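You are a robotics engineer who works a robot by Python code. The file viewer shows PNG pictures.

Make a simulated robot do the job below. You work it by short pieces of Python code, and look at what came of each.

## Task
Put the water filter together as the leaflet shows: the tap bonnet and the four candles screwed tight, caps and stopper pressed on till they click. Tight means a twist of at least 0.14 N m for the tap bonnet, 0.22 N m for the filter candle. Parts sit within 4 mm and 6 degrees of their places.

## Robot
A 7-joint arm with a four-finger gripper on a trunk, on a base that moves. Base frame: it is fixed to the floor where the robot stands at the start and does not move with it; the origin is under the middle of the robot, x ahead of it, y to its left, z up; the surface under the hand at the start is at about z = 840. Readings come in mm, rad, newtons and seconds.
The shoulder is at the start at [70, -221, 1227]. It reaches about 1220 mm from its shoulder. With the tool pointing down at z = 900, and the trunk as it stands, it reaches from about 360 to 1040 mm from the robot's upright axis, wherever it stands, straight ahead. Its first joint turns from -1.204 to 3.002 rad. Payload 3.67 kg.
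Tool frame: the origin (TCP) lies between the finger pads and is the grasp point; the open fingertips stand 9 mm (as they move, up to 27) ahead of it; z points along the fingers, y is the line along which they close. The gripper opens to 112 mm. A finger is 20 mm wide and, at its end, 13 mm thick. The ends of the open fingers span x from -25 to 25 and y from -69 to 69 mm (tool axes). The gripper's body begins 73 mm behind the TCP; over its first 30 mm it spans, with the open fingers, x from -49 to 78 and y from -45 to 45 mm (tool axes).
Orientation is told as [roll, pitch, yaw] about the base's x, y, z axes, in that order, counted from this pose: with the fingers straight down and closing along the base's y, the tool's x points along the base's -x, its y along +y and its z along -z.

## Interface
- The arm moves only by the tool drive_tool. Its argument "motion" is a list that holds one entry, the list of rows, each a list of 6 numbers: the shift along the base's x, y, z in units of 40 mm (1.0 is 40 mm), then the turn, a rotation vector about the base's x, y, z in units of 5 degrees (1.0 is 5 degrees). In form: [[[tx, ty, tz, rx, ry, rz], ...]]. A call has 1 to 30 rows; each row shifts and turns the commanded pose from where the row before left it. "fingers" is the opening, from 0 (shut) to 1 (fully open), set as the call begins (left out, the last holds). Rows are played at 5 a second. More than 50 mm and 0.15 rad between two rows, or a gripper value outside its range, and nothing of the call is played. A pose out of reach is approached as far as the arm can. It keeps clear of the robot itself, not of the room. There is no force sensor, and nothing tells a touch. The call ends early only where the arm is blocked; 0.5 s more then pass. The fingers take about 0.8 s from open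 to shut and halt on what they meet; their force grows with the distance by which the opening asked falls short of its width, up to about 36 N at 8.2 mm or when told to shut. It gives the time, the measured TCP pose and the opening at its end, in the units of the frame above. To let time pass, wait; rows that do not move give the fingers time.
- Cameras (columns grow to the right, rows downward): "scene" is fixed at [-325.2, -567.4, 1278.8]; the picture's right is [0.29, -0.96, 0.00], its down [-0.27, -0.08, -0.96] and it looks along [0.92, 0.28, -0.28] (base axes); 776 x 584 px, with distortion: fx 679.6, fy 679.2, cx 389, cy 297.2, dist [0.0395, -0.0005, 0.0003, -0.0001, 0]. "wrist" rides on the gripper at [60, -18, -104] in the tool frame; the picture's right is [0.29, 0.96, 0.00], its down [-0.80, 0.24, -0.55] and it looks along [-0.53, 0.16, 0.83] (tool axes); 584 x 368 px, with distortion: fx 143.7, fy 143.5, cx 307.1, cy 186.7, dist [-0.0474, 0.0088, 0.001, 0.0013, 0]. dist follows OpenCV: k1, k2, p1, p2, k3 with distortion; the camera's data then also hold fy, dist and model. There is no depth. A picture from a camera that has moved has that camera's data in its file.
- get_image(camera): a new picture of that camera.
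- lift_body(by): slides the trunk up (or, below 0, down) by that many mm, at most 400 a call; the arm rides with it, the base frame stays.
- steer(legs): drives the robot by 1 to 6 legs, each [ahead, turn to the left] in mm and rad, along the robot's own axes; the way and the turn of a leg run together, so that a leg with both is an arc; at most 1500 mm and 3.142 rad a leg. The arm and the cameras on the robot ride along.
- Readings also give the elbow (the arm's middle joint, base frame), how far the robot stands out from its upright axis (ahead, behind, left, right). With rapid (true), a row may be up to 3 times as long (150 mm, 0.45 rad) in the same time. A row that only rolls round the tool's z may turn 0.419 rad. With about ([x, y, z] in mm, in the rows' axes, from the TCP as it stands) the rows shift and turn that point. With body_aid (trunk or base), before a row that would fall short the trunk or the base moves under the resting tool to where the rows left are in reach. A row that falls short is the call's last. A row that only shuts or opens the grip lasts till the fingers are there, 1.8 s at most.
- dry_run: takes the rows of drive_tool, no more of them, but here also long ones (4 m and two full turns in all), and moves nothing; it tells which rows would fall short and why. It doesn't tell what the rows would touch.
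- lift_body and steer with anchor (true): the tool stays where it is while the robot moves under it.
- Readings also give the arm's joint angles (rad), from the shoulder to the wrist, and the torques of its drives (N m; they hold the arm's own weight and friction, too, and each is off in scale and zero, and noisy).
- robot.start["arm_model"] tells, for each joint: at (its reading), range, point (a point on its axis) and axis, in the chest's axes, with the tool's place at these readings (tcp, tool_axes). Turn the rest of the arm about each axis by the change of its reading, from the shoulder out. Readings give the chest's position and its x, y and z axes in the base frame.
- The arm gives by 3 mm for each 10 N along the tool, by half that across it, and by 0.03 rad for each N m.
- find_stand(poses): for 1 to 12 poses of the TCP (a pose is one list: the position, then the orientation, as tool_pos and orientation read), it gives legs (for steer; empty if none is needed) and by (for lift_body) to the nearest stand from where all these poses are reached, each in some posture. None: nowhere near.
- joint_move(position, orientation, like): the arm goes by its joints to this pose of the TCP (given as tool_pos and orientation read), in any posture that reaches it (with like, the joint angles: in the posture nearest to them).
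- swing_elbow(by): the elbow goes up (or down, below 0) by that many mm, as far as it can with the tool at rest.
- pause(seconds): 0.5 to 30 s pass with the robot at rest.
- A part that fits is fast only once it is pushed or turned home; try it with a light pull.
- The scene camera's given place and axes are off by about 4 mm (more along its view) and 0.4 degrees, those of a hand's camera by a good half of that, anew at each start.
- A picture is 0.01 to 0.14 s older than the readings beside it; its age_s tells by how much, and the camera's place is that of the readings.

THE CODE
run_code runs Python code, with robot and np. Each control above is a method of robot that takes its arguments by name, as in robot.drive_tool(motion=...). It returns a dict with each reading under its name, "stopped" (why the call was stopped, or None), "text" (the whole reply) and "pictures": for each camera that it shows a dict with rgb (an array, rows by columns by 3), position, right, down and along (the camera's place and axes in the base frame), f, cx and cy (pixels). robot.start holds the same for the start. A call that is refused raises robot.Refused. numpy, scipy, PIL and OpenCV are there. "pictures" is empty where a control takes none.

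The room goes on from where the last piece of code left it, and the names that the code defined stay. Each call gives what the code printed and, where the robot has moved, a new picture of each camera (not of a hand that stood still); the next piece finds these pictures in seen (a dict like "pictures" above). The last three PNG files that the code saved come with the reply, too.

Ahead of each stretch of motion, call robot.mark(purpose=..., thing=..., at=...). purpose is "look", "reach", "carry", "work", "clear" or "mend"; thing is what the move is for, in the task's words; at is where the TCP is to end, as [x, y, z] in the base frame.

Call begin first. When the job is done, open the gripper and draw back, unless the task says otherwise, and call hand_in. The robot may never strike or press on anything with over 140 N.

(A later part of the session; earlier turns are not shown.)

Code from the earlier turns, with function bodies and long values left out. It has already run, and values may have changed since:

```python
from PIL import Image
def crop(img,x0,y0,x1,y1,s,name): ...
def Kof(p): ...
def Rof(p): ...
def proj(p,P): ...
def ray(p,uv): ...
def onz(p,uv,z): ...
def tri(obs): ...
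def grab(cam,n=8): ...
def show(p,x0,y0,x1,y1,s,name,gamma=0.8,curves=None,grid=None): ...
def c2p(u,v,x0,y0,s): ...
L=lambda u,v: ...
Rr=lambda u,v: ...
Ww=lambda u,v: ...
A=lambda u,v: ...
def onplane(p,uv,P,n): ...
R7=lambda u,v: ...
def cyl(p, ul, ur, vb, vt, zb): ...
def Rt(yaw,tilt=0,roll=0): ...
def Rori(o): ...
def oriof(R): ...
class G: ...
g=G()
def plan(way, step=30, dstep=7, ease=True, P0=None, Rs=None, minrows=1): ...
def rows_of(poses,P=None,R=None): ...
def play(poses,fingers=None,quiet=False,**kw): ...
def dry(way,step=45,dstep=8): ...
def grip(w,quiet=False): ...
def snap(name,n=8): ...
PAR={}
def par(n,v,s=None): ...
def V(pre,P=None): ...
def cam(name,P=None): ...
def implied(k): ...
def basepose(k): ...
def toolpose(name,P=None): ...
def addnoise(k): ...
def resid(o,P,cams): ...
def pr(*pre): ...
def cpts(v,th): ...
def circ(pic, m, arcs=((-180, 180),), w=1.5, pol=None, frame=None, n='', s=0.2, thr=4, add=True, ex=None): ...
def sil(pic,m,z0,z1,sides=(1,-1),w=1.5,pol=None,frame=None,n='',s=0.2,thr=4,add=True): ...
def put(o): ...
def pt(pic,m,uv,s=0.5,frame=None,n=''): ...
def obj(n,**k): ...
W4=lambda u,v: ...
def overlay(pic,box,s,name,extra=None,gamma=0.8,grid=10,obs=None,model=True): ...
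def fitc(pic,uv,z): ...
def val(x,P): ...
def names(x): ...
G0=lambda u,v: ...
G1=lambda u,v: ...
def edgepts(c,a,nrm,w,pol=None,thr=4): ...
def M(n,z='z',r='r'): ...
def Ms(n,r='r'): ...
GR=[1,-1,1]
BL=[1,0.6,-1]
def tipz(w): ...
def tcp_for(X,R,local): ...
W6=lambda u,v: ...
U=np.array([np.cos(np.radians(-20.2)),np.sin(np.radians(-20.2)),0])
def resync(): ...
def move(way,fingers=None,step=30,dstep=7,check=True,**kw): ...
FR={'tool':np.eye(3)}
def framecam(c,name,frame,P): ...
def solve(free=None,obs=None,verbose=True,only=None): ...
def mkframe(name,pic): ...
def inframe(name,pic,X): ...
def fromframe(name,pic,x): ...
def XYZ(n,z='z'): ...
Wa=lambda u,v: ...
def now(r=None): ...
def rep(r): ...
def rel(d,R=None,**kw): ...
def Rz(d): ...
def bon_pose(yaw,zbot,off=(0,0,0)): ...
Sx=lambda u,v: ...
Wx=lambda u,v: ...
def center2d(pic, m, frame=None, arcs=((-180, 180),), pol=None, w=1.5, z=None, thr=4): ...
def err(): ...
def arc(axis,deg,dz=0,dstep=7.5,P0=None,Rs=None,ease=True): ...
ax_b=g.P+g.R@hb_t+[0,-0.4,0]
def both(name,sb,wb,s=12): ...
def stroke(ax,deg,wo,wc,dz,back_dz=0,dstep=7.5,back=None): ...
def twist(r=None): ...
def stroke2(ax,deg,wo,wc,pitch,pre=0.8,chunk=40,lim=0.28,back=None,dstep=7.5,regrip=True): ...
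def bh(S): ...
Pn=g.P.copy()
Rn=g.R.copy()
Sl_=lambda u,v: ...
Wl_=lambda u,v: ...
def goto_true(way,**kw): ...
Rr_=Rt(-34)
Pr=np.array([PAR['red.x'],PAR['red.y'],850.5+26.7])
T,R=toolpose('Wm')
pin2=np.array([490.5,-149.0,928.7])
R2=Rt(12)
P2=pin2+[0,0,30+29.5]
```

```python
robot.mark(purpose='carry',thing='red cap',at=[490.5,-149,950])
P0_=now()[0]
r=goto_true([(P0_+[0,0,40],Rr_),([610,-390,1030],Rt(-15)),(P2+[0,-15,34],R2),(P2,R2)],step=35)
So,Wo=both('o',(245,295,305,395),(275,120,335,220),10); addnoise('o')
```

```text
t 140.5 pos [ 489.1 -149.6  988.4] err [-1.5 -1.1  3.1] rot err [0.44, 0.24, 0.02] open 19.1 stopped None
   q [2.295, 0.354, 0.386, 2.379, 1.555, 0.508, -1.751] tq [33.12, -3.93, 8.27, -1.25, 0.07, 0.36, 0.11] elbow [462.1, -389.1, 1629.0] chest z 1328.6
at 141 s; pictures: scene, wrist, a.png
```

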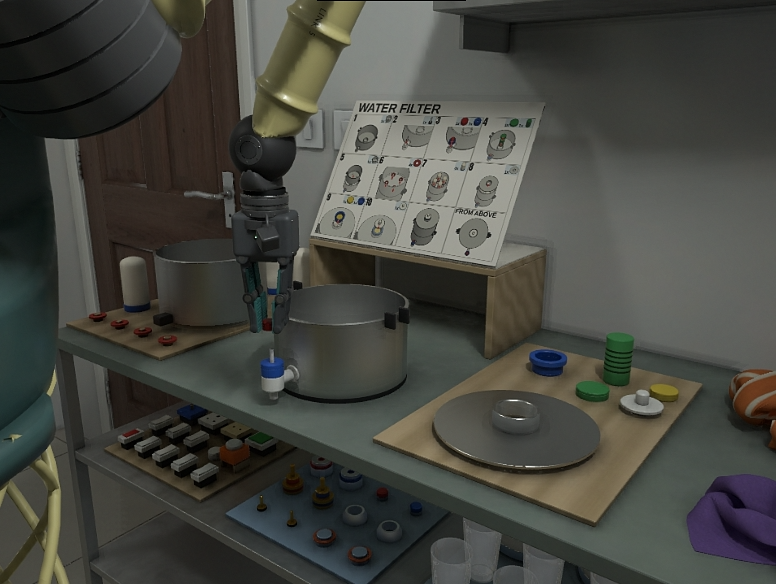

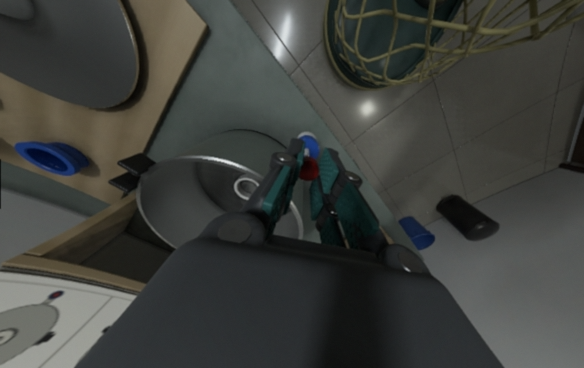

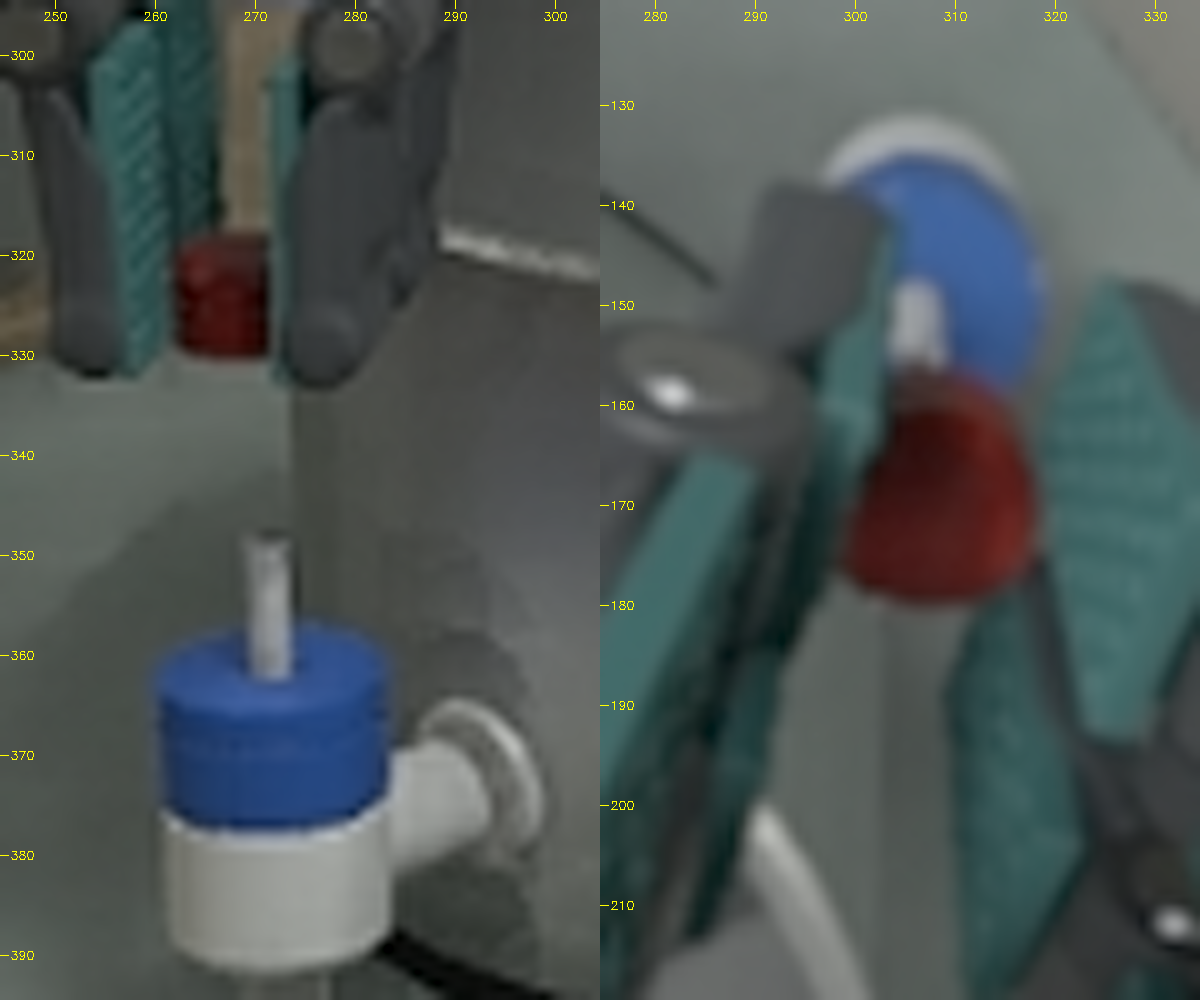

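```python
obj('t2',x=490.7,y=-148.8,z=907.5,r=16.3); par('pin2.x',490.5); par('pin2.y',-149); par('pin2.z',928.5)
So_=lambda u,v:c2p(u,v,245,295,10); Wo_=lambda u,v:c2p(u-600,v,275,120,10)
pt('Sl','pin2',Sl_(319,286),0.3); pt('Wl','pin2',Wl_(1018,468),0.3)
FR['hr']=np.diag([-1.,1,-1]); par('hr.x',0,0.4); par('hr.y',0,0.3); par('hr.z',-19.5,1.0); par('hr.h',-10.2,0.3)
par('kn.y19',9.55+12.6,0.5); par('kn.z19',-22.7,0.7)
obj('p2',x=626.5,y=-203.5); obj('s2',x=626.3,y=-203.7)
pt('So',['kn.x','-kn.y19','kn.z19'],So_(347,47),0.4,'tool','km'); pt('Wo',['kn.x','-kn.y19','kn.z19'],Wo_(690,370),0.7,'tool','km')
for it in range(2):
    for p in('Sl','So'):
        sil(p,['pin2.x','pin2.y','stem.r'],915,925,pol=-1,n='pinsil'); sil(p,['t2.x','t2.y','t2.r'],892,904,pol=BL,n='bsil'); sil(p,['t2.x','t2.y','tap.rb'],872,884,pol=-1,sides=(-1,),n='tsil')
    circ('Sl',M('t2'),[(100,160),(200,260)],pol=BL,s=0.4)
    circ('Wl',M('t2'),[(-200,-90)],pol=BL,s=0.4); circ('Wo',M('t2'),[(-130,-70)],pol=BL,s=0.4)
    sil('Wo',['pin2.x','pin2.y','stem.r'],912,922,pol=[-1,-1,0],n='pinsil',s=0.4); sil('Wl',['pin2.x','pin2.y','stem.r'],915,926,pol=[-1,-1,0],n='pinsil',s=0.4)
    circ('Wo',['hr.x','hr.y','hr.z','red.r'],[(130,250)],pol=[-.3,1,1],frame='hr',n='hrt',s=0.3)
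    circ('Wn',['hr.x','hr.y','hr.z','red.r'],[(130,250)],pol=[-1,1,1],frame='hr',n='hrt',s=0.3,thr=2)
    circ('So',['hr.x','hr.y',('hr.z','hr.h'),'red.r'],[(-60,10)],pol=[-.3,1,1],frame='hr',n='hrb',s=0.3); sil('So',['hr.x','hr.y','red.r'],-28,-22,sides=(-1,),pol=[-.3,1,1],frame='hr',n='hrs',s=0.3)
    for p in('Sl','So'): circ(p,['p2.x','p2.y','pot.zf','pot.rf'],[(-50,70)],pol='valley',w=2,s=0.3)
    circ('Wl',['p2.x','p2.y','pot.zf','pot.rf'],[(-8,25)],pol='valley',w=2,s=0.3); circ('Wo',['p2.x','p2.y','pot.zf','pot.rf'],[(10,45)],pol='valley',w=2,s=0.3); circ('Wm',['p2.x','p2.y','pot.zf','pot.rf'],[(-25,25)],pol='valley',w=4,s=0.5)
    solve(verbose=it==1,only='lmno')
pr('wp','wr','t2','pin2','hr','p2')
X=fromframe('hr','Wo',XYZ('hr')+[0,0,PAR['hr.h']]); print('cap bottom',X,'off to pin',XYZ('pin2')-X,'tool err',toolpose('Wo')[0]-g.P,basepose('o')[0]-g.P)
a=overlay('Wo',(280,125,330,190),12,None,gamma=0.6); b=overlay('So',(250,310,295,375),12,None); c=overlay('Wl',(280,110,325,175),12,None); Image.fromarray(np.hstack([a,b,c])).save('a.png')
```

```text
Wm:red.r 0.18; Wm:silred.r 0.07; Sl:pin2 0.13; Wl:pin2 0.26; So:km 0.23; Wo:km 0.28; Sl:pinsil 0.08; Sl:bsil 0.18; Sl:tsil 0.30; So:pinsil 0.18; So:bsil 0.21; So:tsil 0.15; Sl:t2.r 0.13; Wl:t2.r 0.38; Wo:t2.r 0.12; Wo:pinsil 0.22; Wl:pinsil 0.40; Wo:hrt 0.24; Wn:hrt 0.34; So:hrb 0.09; So:hrs 0.22; Sl:pot.rf 0.17; So:pot.rf 0.16; Wl:pot.rf 0.74; Wo:pot.rf 0.09; Wm:pot.rf 0.10
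wp0=0.78±0.30  wp1=-0.34±0.21  wp2=2.00±0.44
wr0=-0.0015±0.0011  wr1=-0.0060±0.0014  wr2=-0.0033±0.0011
t2.x=491.87±0.50  t2.y=-148.48±0.33  t2.z=907.76±0.56  t2.r=16.06±0.11
pin2.x=490.85±0.48  pin2.y=-149.32±0.31  pin2.z=928.26±0.63
hr.x=-0.11±0.29  hr.y=0.07±0.18  hr.z=-18.79±0.51  hr.h=-10.07±0.27
p2.x=626.53±0.46  p2.y=-203.49±0.39
cap bottom [ 489.  -149.4  959.8] off to pin [  1.8   0.1 -31.5] tool err [-1.3 -1.1  3.3] [-1.5 -1.1  3.1]
at 141 s; pictures: a.png
```

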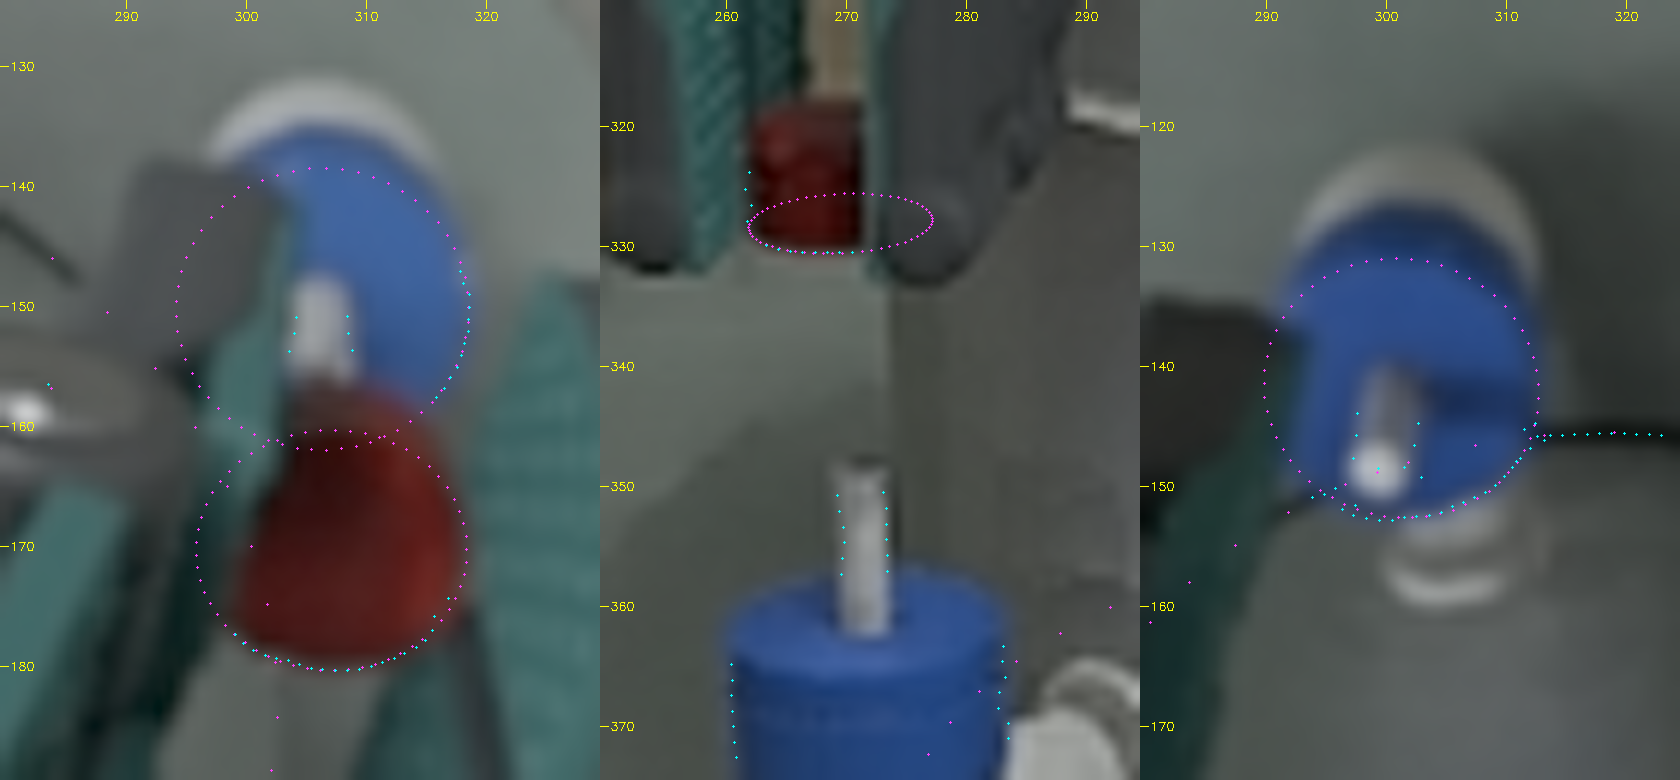

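```python
Pc=g.P+[2.1,0.3,0]; e0=err()
r=move([(Pc+[0,0,-29.5],R2)],step=14)
Sp,Wp=both('p',(250,325,295,380),(280,140,330,195),14); addnoise('p')
P,R=now(); print('cap bottom',P+R@FR['hr']@(XYZ('hr')+[0,0,PAR['hr.h']]))
```

```text
t 141.6 pos [ 492.2 -149.4  959.8] err [-0.4 -1.2  4. ] rot err [0.49, 0.24, -0.05] open 19.1 stopped None
   q [2.231, 0.335, 0.375, 2.353, 1.463, 0.494, -1.674] tq [33.73, -2.78, 8.58, 0.7, -0.07, 0.28, 0.01] elbow [480.6, -380.8, 1604.6] chest z 1328.6
cap bottom [ 492.  -149.1  930.9]
at 142 s; pictures: scene, wrist, a.png
```

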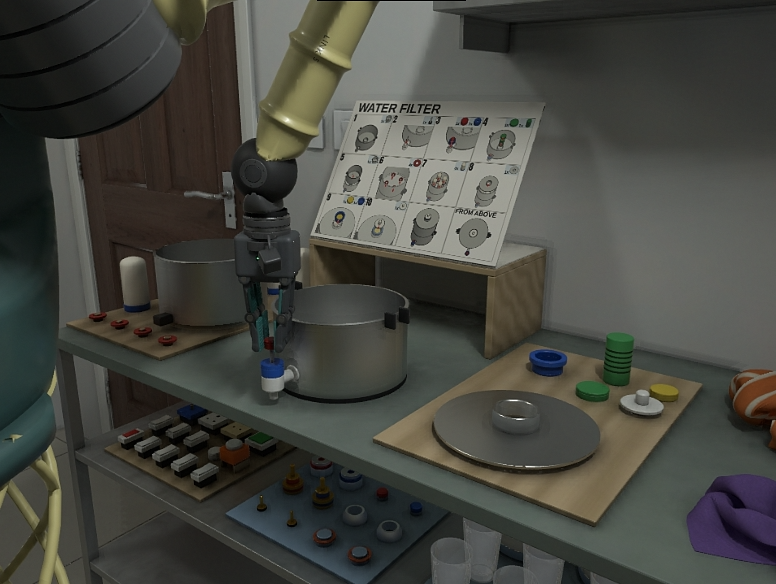

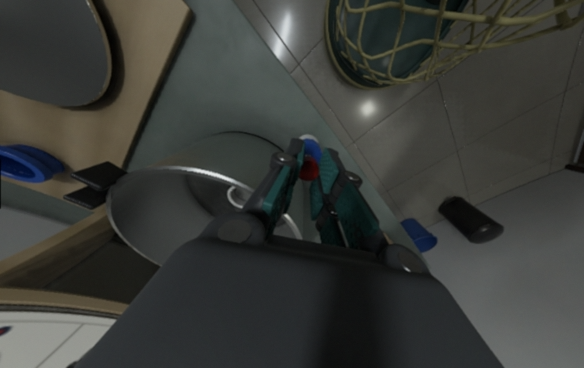

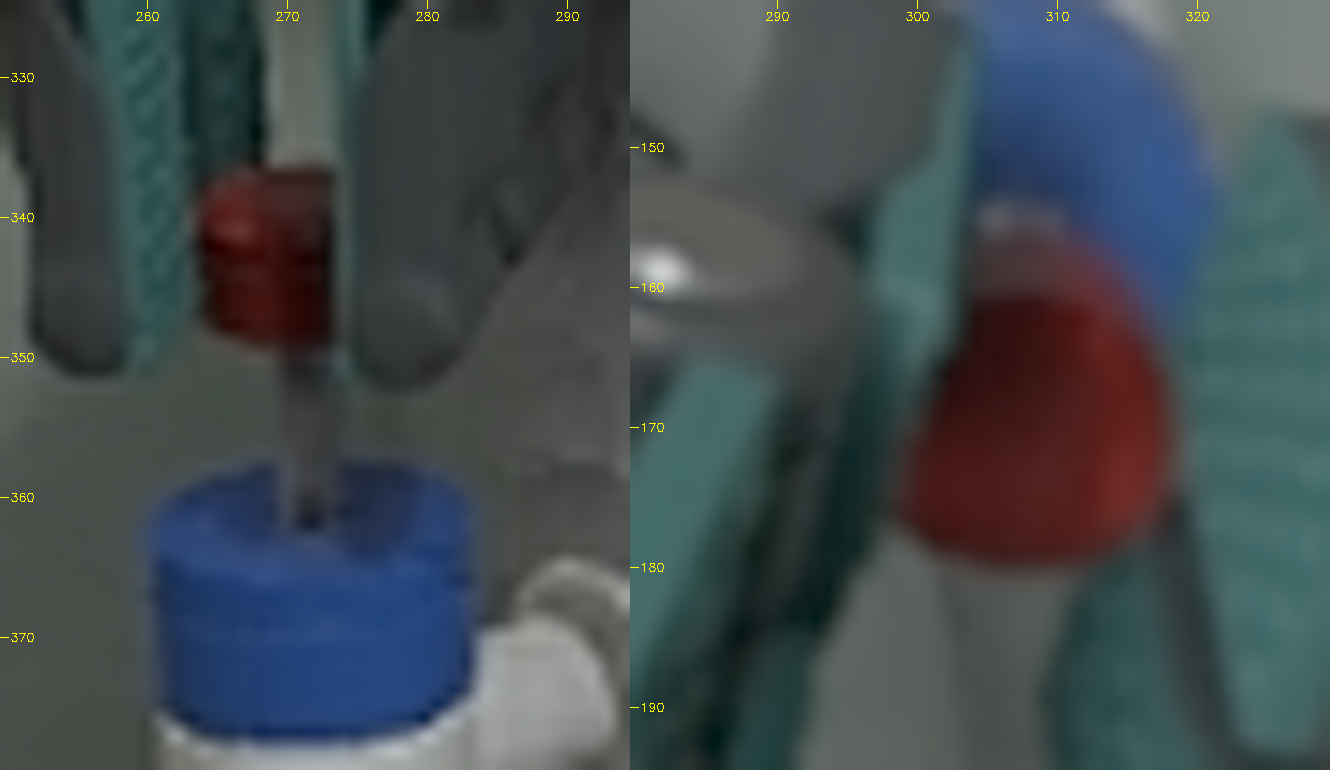

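```python
robot.mark(purpose='work',thing='red cap',at=[491,-149,950])
Pc=g.P+[-0.6,0,0]
def zrow(S):
    im=S['rgb']; b=(im[...,0]-im[...,1])[335:362,266:271].mean(1); k=np.where(b>b.max()*0.4)[0]; return k.min()+335,k.max()+335
for dz in (-6,-10):
    r=move([(Pc+[0,0,dz],R2)],step=4); print(zrow(grab('scene',4)))
Sq,Wq=both('q',(250,325,295,380),(280,140,330,195),14)
```

```text
t 142.3 pos [ 492.  -149.7  953.4] err [-0.  -1.4  3.7] rot err [0.44, 0.18, 0.0] open 19.1 stopped None
   q [2.217, 0.335, 0.374, 2.349, 1.436, 0.492, -1.653] tq [34.63, -2.37, 8.65, 1.14, 0.0, 0.34, -0.01] elbow [484.9, -379.5, 1598.0] chest z 1328.6
(np.int64(342), np.int64(353))
t 143.0 pos [ 492.8 -148.8  950.9] err [ 0.8 -0.6  5.1] rot err [0.43, 0.19, 0.02] open 19.1 stopped None
   q [2.211, 0.333, 0.374, 2.347, 1.428, 0.492, -1.644] tq [31.77, -3.35, 7.36, 0.1, -0.03, 0.42, 0.02] elbow [486.4, -378.0, 1595.0] chest z 1327.4
(np.int64(343), np.int64(355))
at 143 s; pictures: scene, wrist, a.png
```

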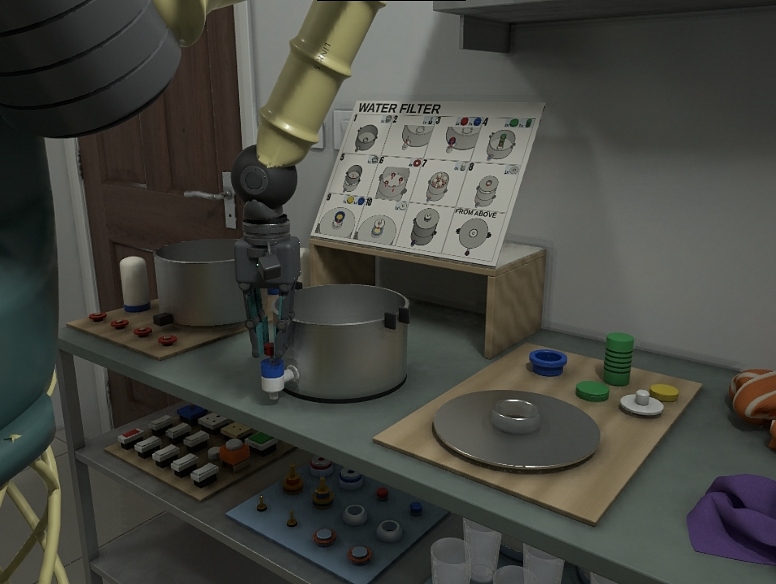

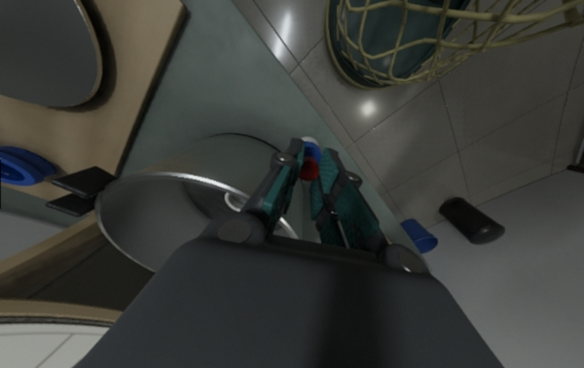

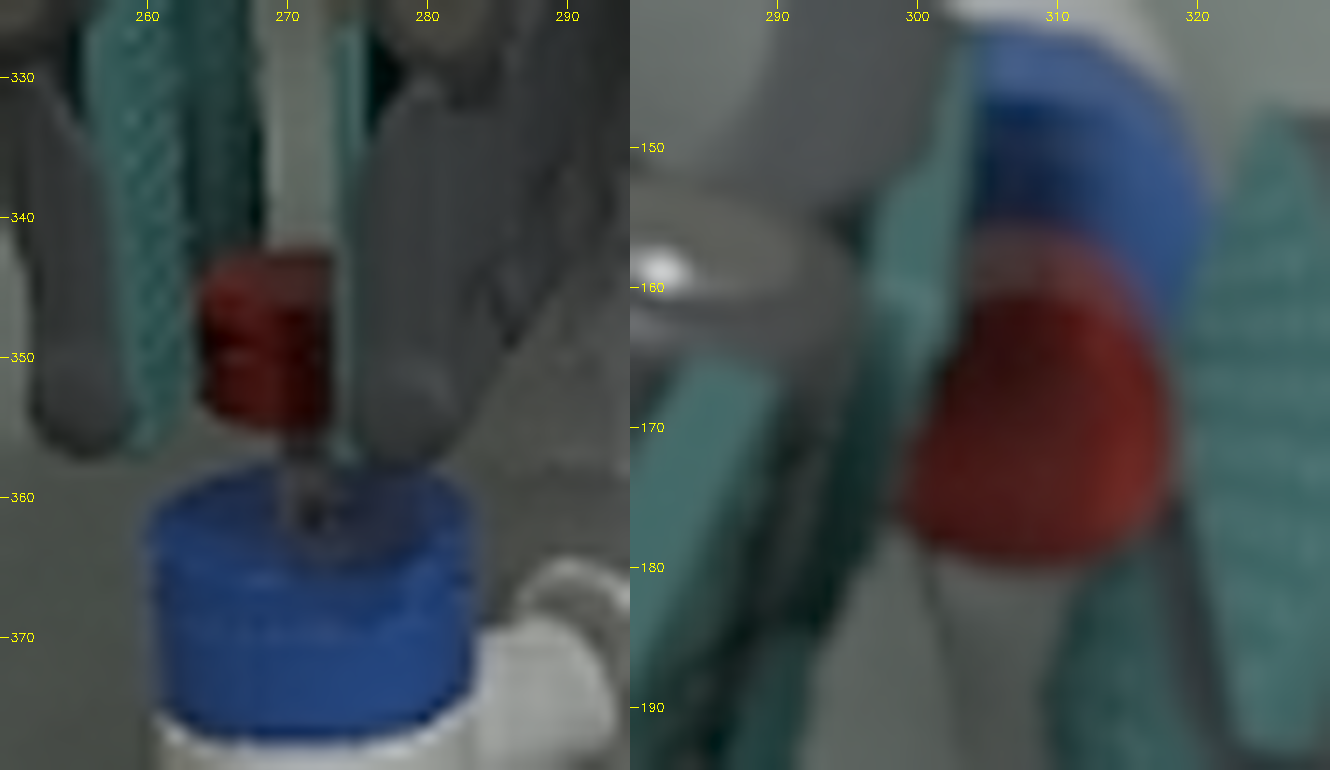

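```python
for dz in (-13.5,-17):
    r=move([(Pc+[0,0,dz],R2)],step=3.5); print(zrow(grab('scene',4)))
Sq2,Wq2=both('r',(250,325,295,380),(280,140,330,195),14)
```

```text
t 143.6 pos [ 491.8 -149.6  949.1] err [-0.3 -1.4  6.8] rot err [0.43, 0.14, 0.04] open 19.1 stopped None
   q [2.208, 0.332, 0.374, 2.346, 1.421, 0.492, -1.641] tq [30.7, -3.63, 5.84, 2.06, -0.14, 0.57, 0.12] elbow [488.4, -378.0, 1593.4] chest z 1327.5
(np.int64(344), np.int64(355))
t 143.9 pos [ 491.2 -148.7  949.4] err [-0.9 -0.5 10.6] rot err [0.39, 0.06, 0.04] open 19.1 stopped None
   q [2.206, 0.332, 0.374, 2.346, 1.415, 0.492, -1.635] tq [25.13, -3.31, 5.6, -0.12, 0.01, 0.3, 0.02] elbow [492.0, -377.3, 1595.6] chest z 1328.0
(np.int64(344), np.int64(356))
at 144 s; pictures: scene, wrist, a.png
```

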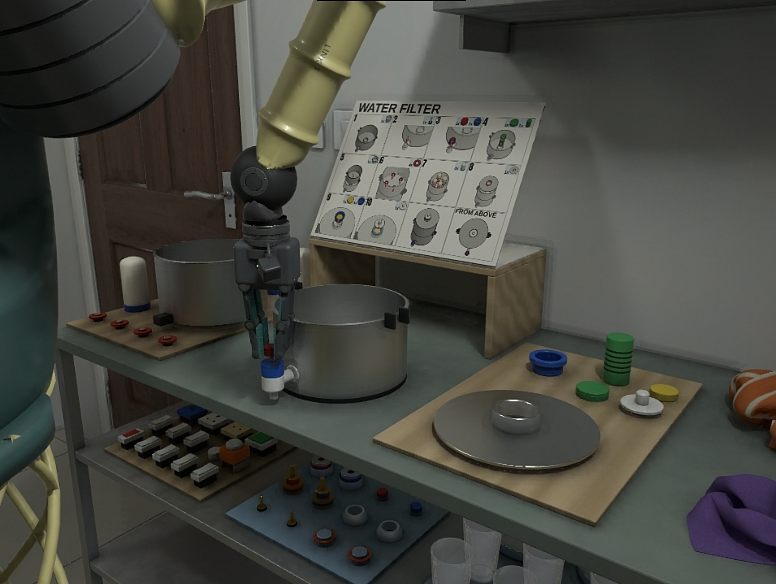

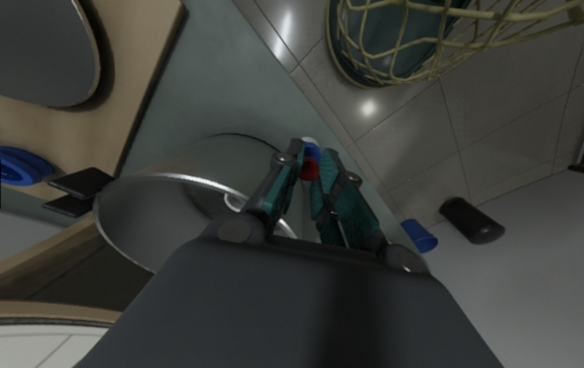

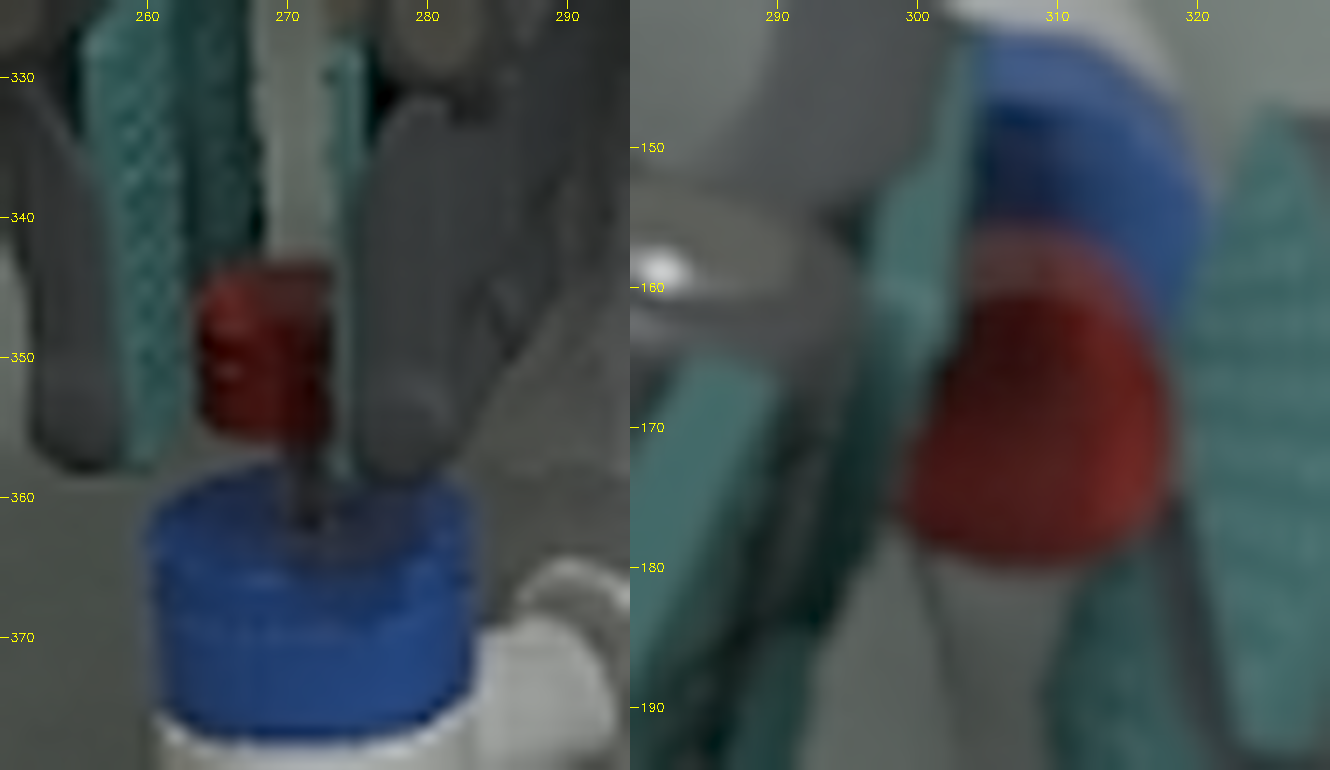

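```python
for lift in (4,8,11,13):
    r=move([(Pc+[0,0,-10.3+lift],R2)],step=6); e=err(); print(lift,zrow(grab('scene',4)))
    if e[2]<2.2: break
Sq2,Wq2=both('s',(250,320,295,380),(280,135,330,195),14)
```

```text
t 144.7 pos [ 491.8 -148.6  952.9] err [-0.3 -0.4  3.4] rot err [0.45, 0.16, 0.0] open 19.1 stopped None
   q [2.218, 0.332, 0.374, 2.349, 1.436, 0.49, -1.651] tq [32.94, -2.12, 8.34, 0.67, -0.2, 0.51, 0.04] elbow [487.8, -378.9, 1596.9] chest z 1328.1
4 (np.int64(342), np.int64(353))
t 145.2 pos [ 492.3 -147.8  957. ] err [0.3 0.4 3.5] rot err [0.46, 0.13, -0.03] open 19.1 stopped None
   q [2.225, 0.332, 0.374, 2.351, 1.449, 0.49, -1.66] tq [33.19, -3.39, 7.94, -0.2, 0.3, 0.37, -0.15] elbow [484.1, -379.3, 1604.7] chest z 1328.3
8 (np.int64(339), np.int64(350))
t 145.8 pos [ 492.7 -149.3  958. ] err [ 0.7 -1.   1.5] rot err [0.43, 0.27, -0.02] open 19.1 stopped None
   q [2.229, 0.333, 0.374, 2.353, 1.459, 0.489, -1.67] tq [36.75, -3.59, 8.4, 1.26, -0.04, 0.48, -0.01] elbow [482.7, -380.3, 1605.6] chest z 1328.1
11 (np.int64(339), np.int64(350))
at 146 s; pictures: scene, wrist, a.png
```

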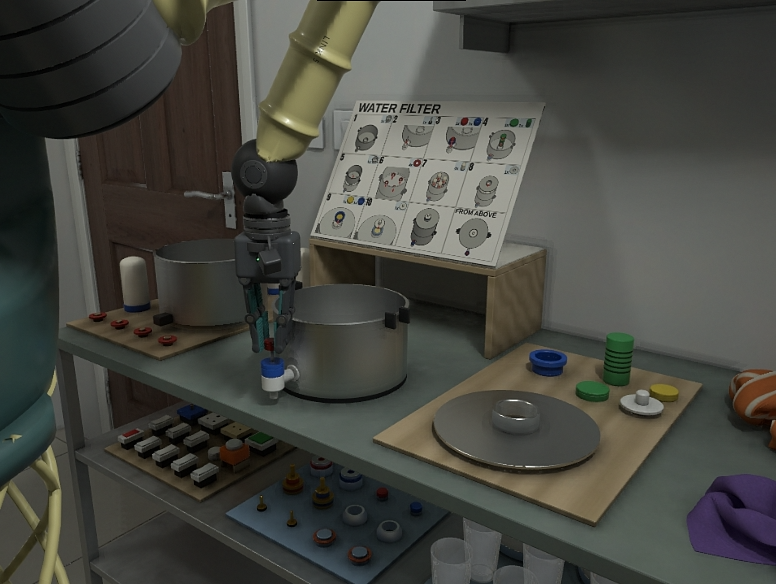

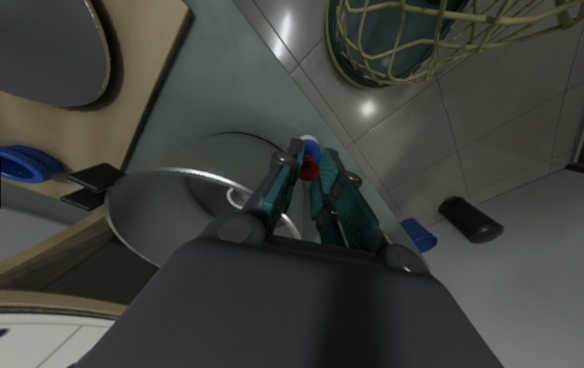

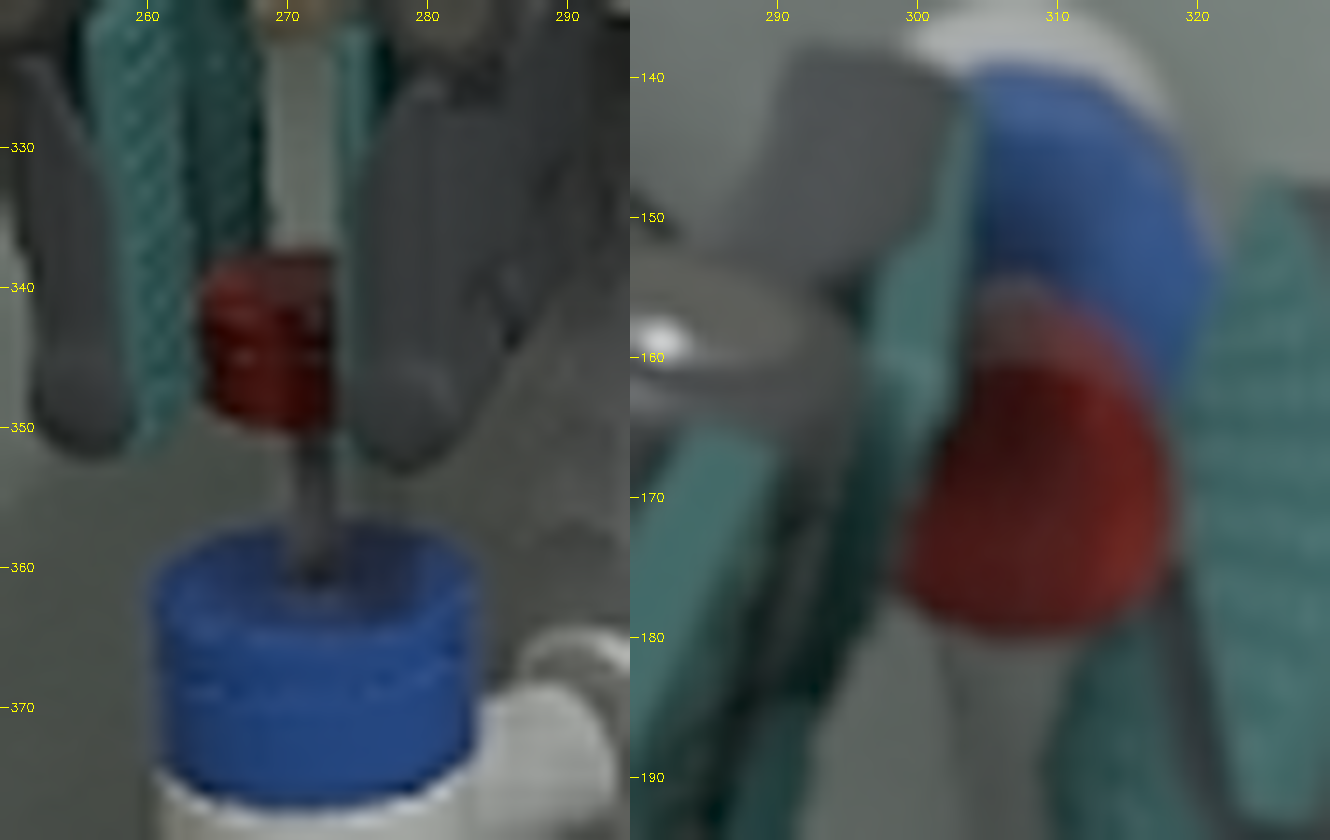

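```python
robot.mark(purpose='clear',thing='red cap',at=[491,-149,1015])
r=move([(Pc+[0,0,-10.8],R2)],step=6)
r=grip(26)
Pk=np.array([PAR['cart.x'],PAR['cart.y'],PAR['cart.z']-26+27]); Rk=Rt(-5)
P0_=now()[0]
r=goto_true([(P0_+[0,0,25],R2),(P0_+[3,-8,68],R2)],step=25,quiet=True)
St,Wt=both('t',(250,330,295,405),(280,115,330,190),12)
robot.mark(purpose='reach',thing='green cartridge',at=list(map(float,Pk)))
r=goto_true([([600,-380,1030],Rt(3)),(Pk+[-10,25,75],Rk),(Pk+[0,0,45],Rk)],fingers=56,step=35)
Su,Wu=snap('u',8); addnoise('u')
for it in range(2):
    circ('Wu',M('cart'),[(70,290)],pol=GR,w=2); solve(verbose=it==1,only='u')
pr('cart'); T,R=toolpose('Wu'); print(XYZ('cart')-T,T-g.P)
overlay('Wu',(200,40,420,230),5,'b.png')
```

```text
t 146.5 pos [ 492.6 -148.9  949.4] err [ 0.5 -0.7  4.4] rot err [0.43, 0.2, 0.02] open 19.1 stopped None
   q [2.21, 0.33, 0.372, 2.346, 1.424, 0.489, -1.642] tq [32.78, -2.62, 7.35, 0.61, 0.06, 0.23, 0.02] elbow [486.2, -376.5, 1597.3] chest z 1328.4
t 147.0 pos [ 492.4 -149.6  948.2] err [ 0.3 -1.3  3.2] rot err [0.52, 0.12, 0.01] open 26.2 stopped None
   q [2.208, 0.33, 0.372, 2.346, 1.419, 0.489, -1.637] tq [33.04, -2.79, 8.9, 0.69, 0.06, 0.52, -0.11] elbow [491.9, -375.3, 1595.8] chest z 1328.2
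t 152.2 pos [ 714.6 -626.9  966.5] err [-0.2  0.2  2.4] rot err [0.15, 0.19, 0.11] open 56.1 stopped None
   q [2.218, 0.967, 0.244, 1.524, 2.079, 0.881, -2.93] tq [33.97, -19.39, 13.04, -5.31, 0.05, 0.24, -0.01] elbow [334.8, -645.1, 1482.5] chest z 1328.2
Wu:cart.r 0.21
cart.x=714.91±0.35  cart.y=-627.50±0.30  cart.z=920.41±0.52  cart.r=19.55±0.09
[  0.2  -0.7 -45.9] [-0.1  0.3  2.2]
at 152 s; pictures: scene, wrist, a.png, b.png
```

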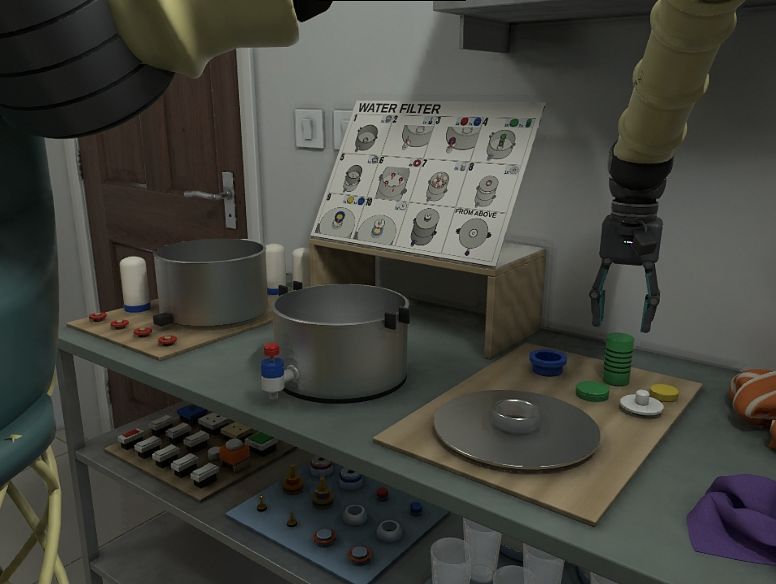

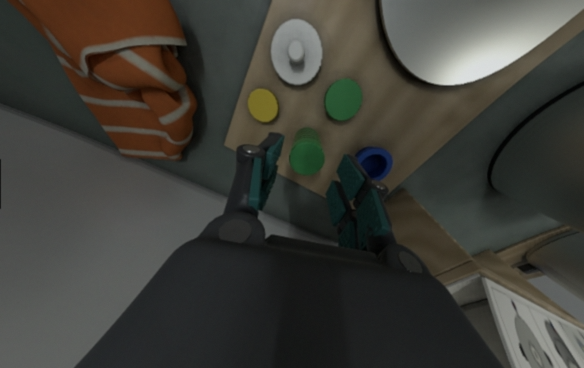

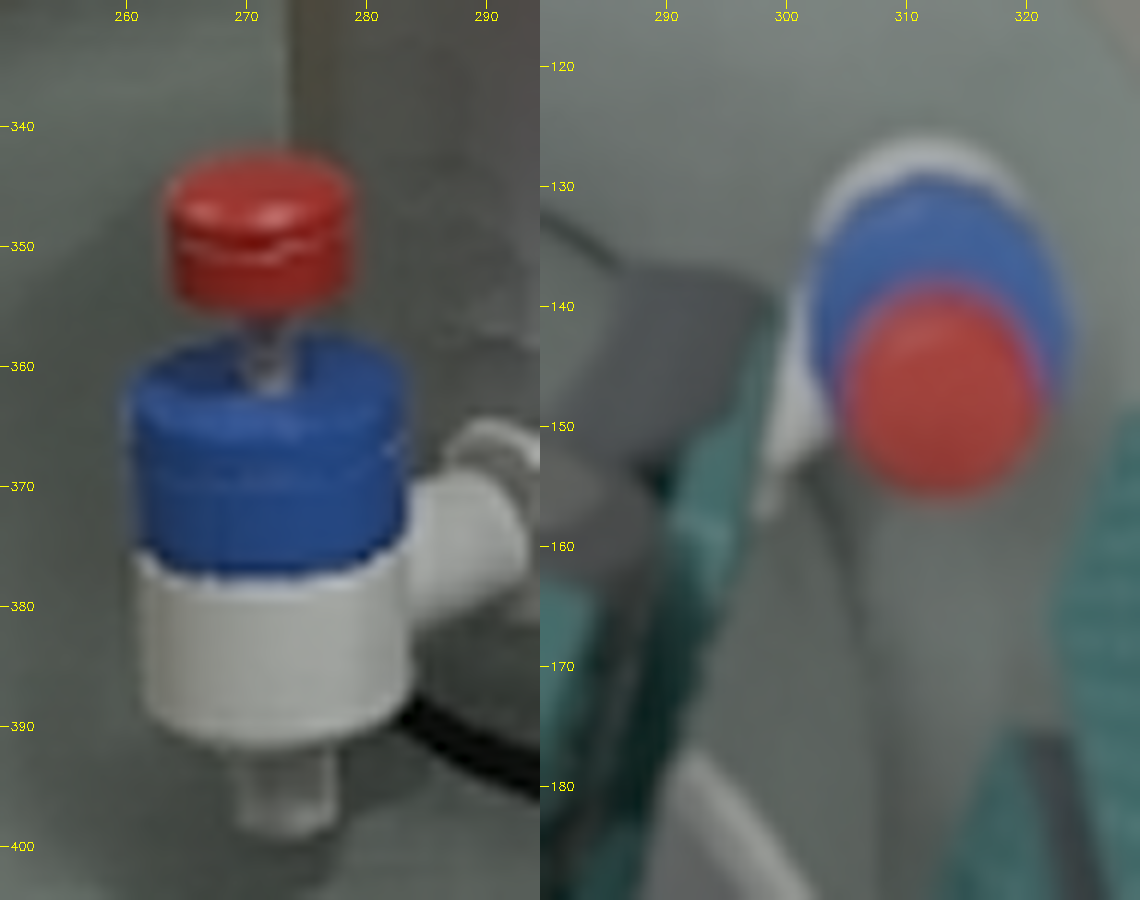

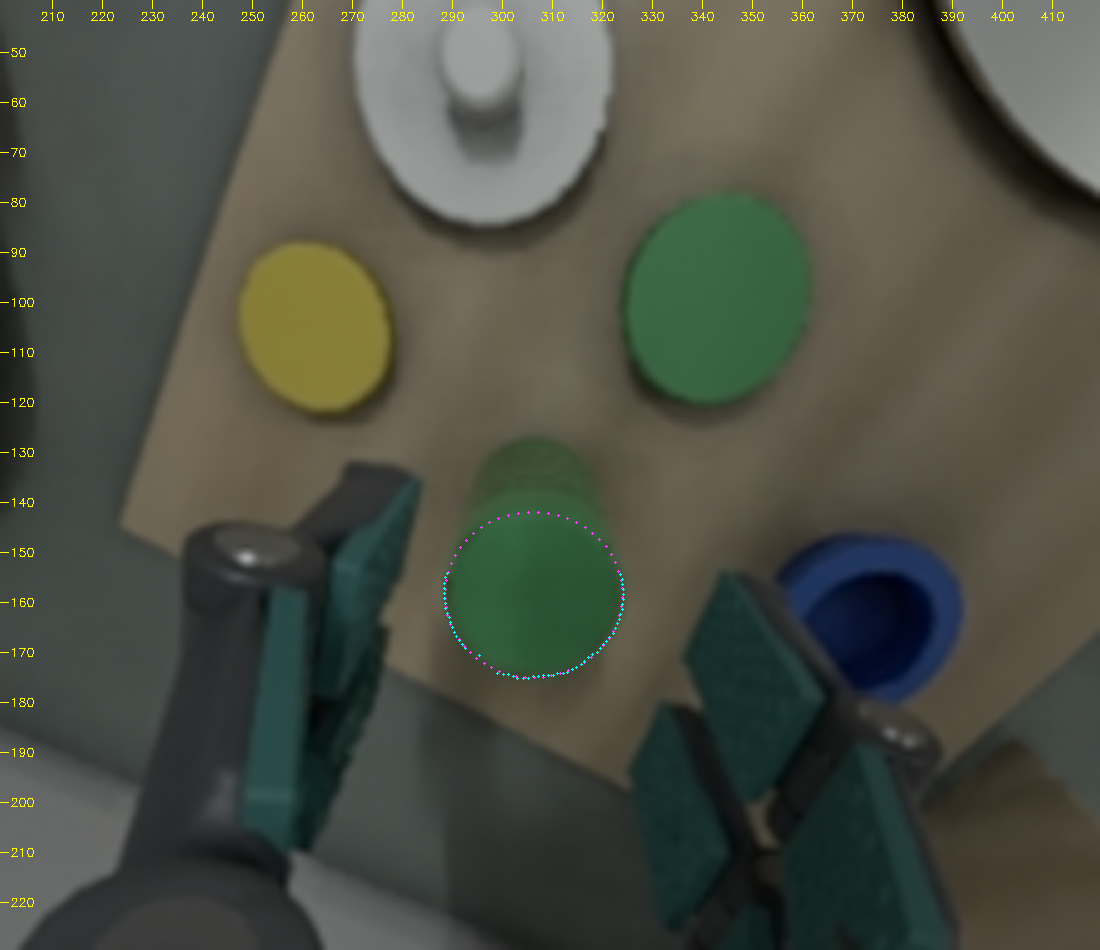

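```python
r=rel([0.2,-0.7,-46.5],step=20,fingers=50)
r=grip(25)
Sv,Wv_=snap('v',6); addnoise('v'); mkframe('hc','Wv'); x=inframe('hc','Wv',XYZ('cart')); print(x)
par('hc.x',0,0.4); par('hc.y',0,0.3); par('hc.z',x[2],0.7); HC=PAR['cart.z']-PAR['zb']; print(HC)
sk=np.array([626.2,-203.6,866.0]); Pt=sk+[0,0,25+HC-x[2]]; Rk2=Rt(-15)
robot.mark(purpose='carry',thing='green cartridge',at=[626.2,-203.6,922])
P0_=now()[0]
r=goto_true([(P0_+[0,0,40],Rk),([670,-460,1065],Rt(-10)),([630,-250,1078],Rk2),(Pt+[0,-6,75],Rk2),(Pt,Rk2)],step=35)
Sw,Ww_=snap('w',8); addnoise('w')
show(Ww_,230,80,390,220,8,'w.png',gamma=0.6,grid=10)
```

```text
t 154.0 pos [ 713.6 -627.4  921.5] err [-1.4  0.4  3.9] rot err [0.15, 0.12, 0.13] open 49.9 stopped None
   q [2.129, 0.955, 0.264, 1.497, 2.086, 0.822, -2.936] tq [33.52, -17.97, 12.5, -6.31, 0.11, 0.53, -0.11] elbow [350.1, -641.2, 1460.9] chest z 1326.1
t 154.8 pos [ 714.3 -626.9  919.8] err [-0.7  0.9  2.2] rot err [0.26, 0.2, 0.11] open 38.3 stopped None
   q [2.128, 0.956, 0.265, 1.497, 2.086, 0.822, -2.937] tq [34.99, -16.44, 12.23, -5.68, 0.06, 0.45, 0.0] elbow [351.2, -641.4, 1457.7] chest z 1326.1
[ 0.6 -0.6  0.6]
73.85588225818299
t 158.9 pos [ 627.8 -204.8  964.6] err [ 0.9 -0.3  2.6] rot err [0.13, -0.07, 0.22] open 38.3 stopped None
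   q [2.241, 0.349, 0.288, 2.07, 1.974, 0.48, -1.85] tq [38.72, -4.94, 7.54, -2.79, -0.06, 0.33, -0.03] elbow [478.6, -391.4, 1603.7] chest z 1327.1
at 159 s; pictures: scene, wrist, w.png
```

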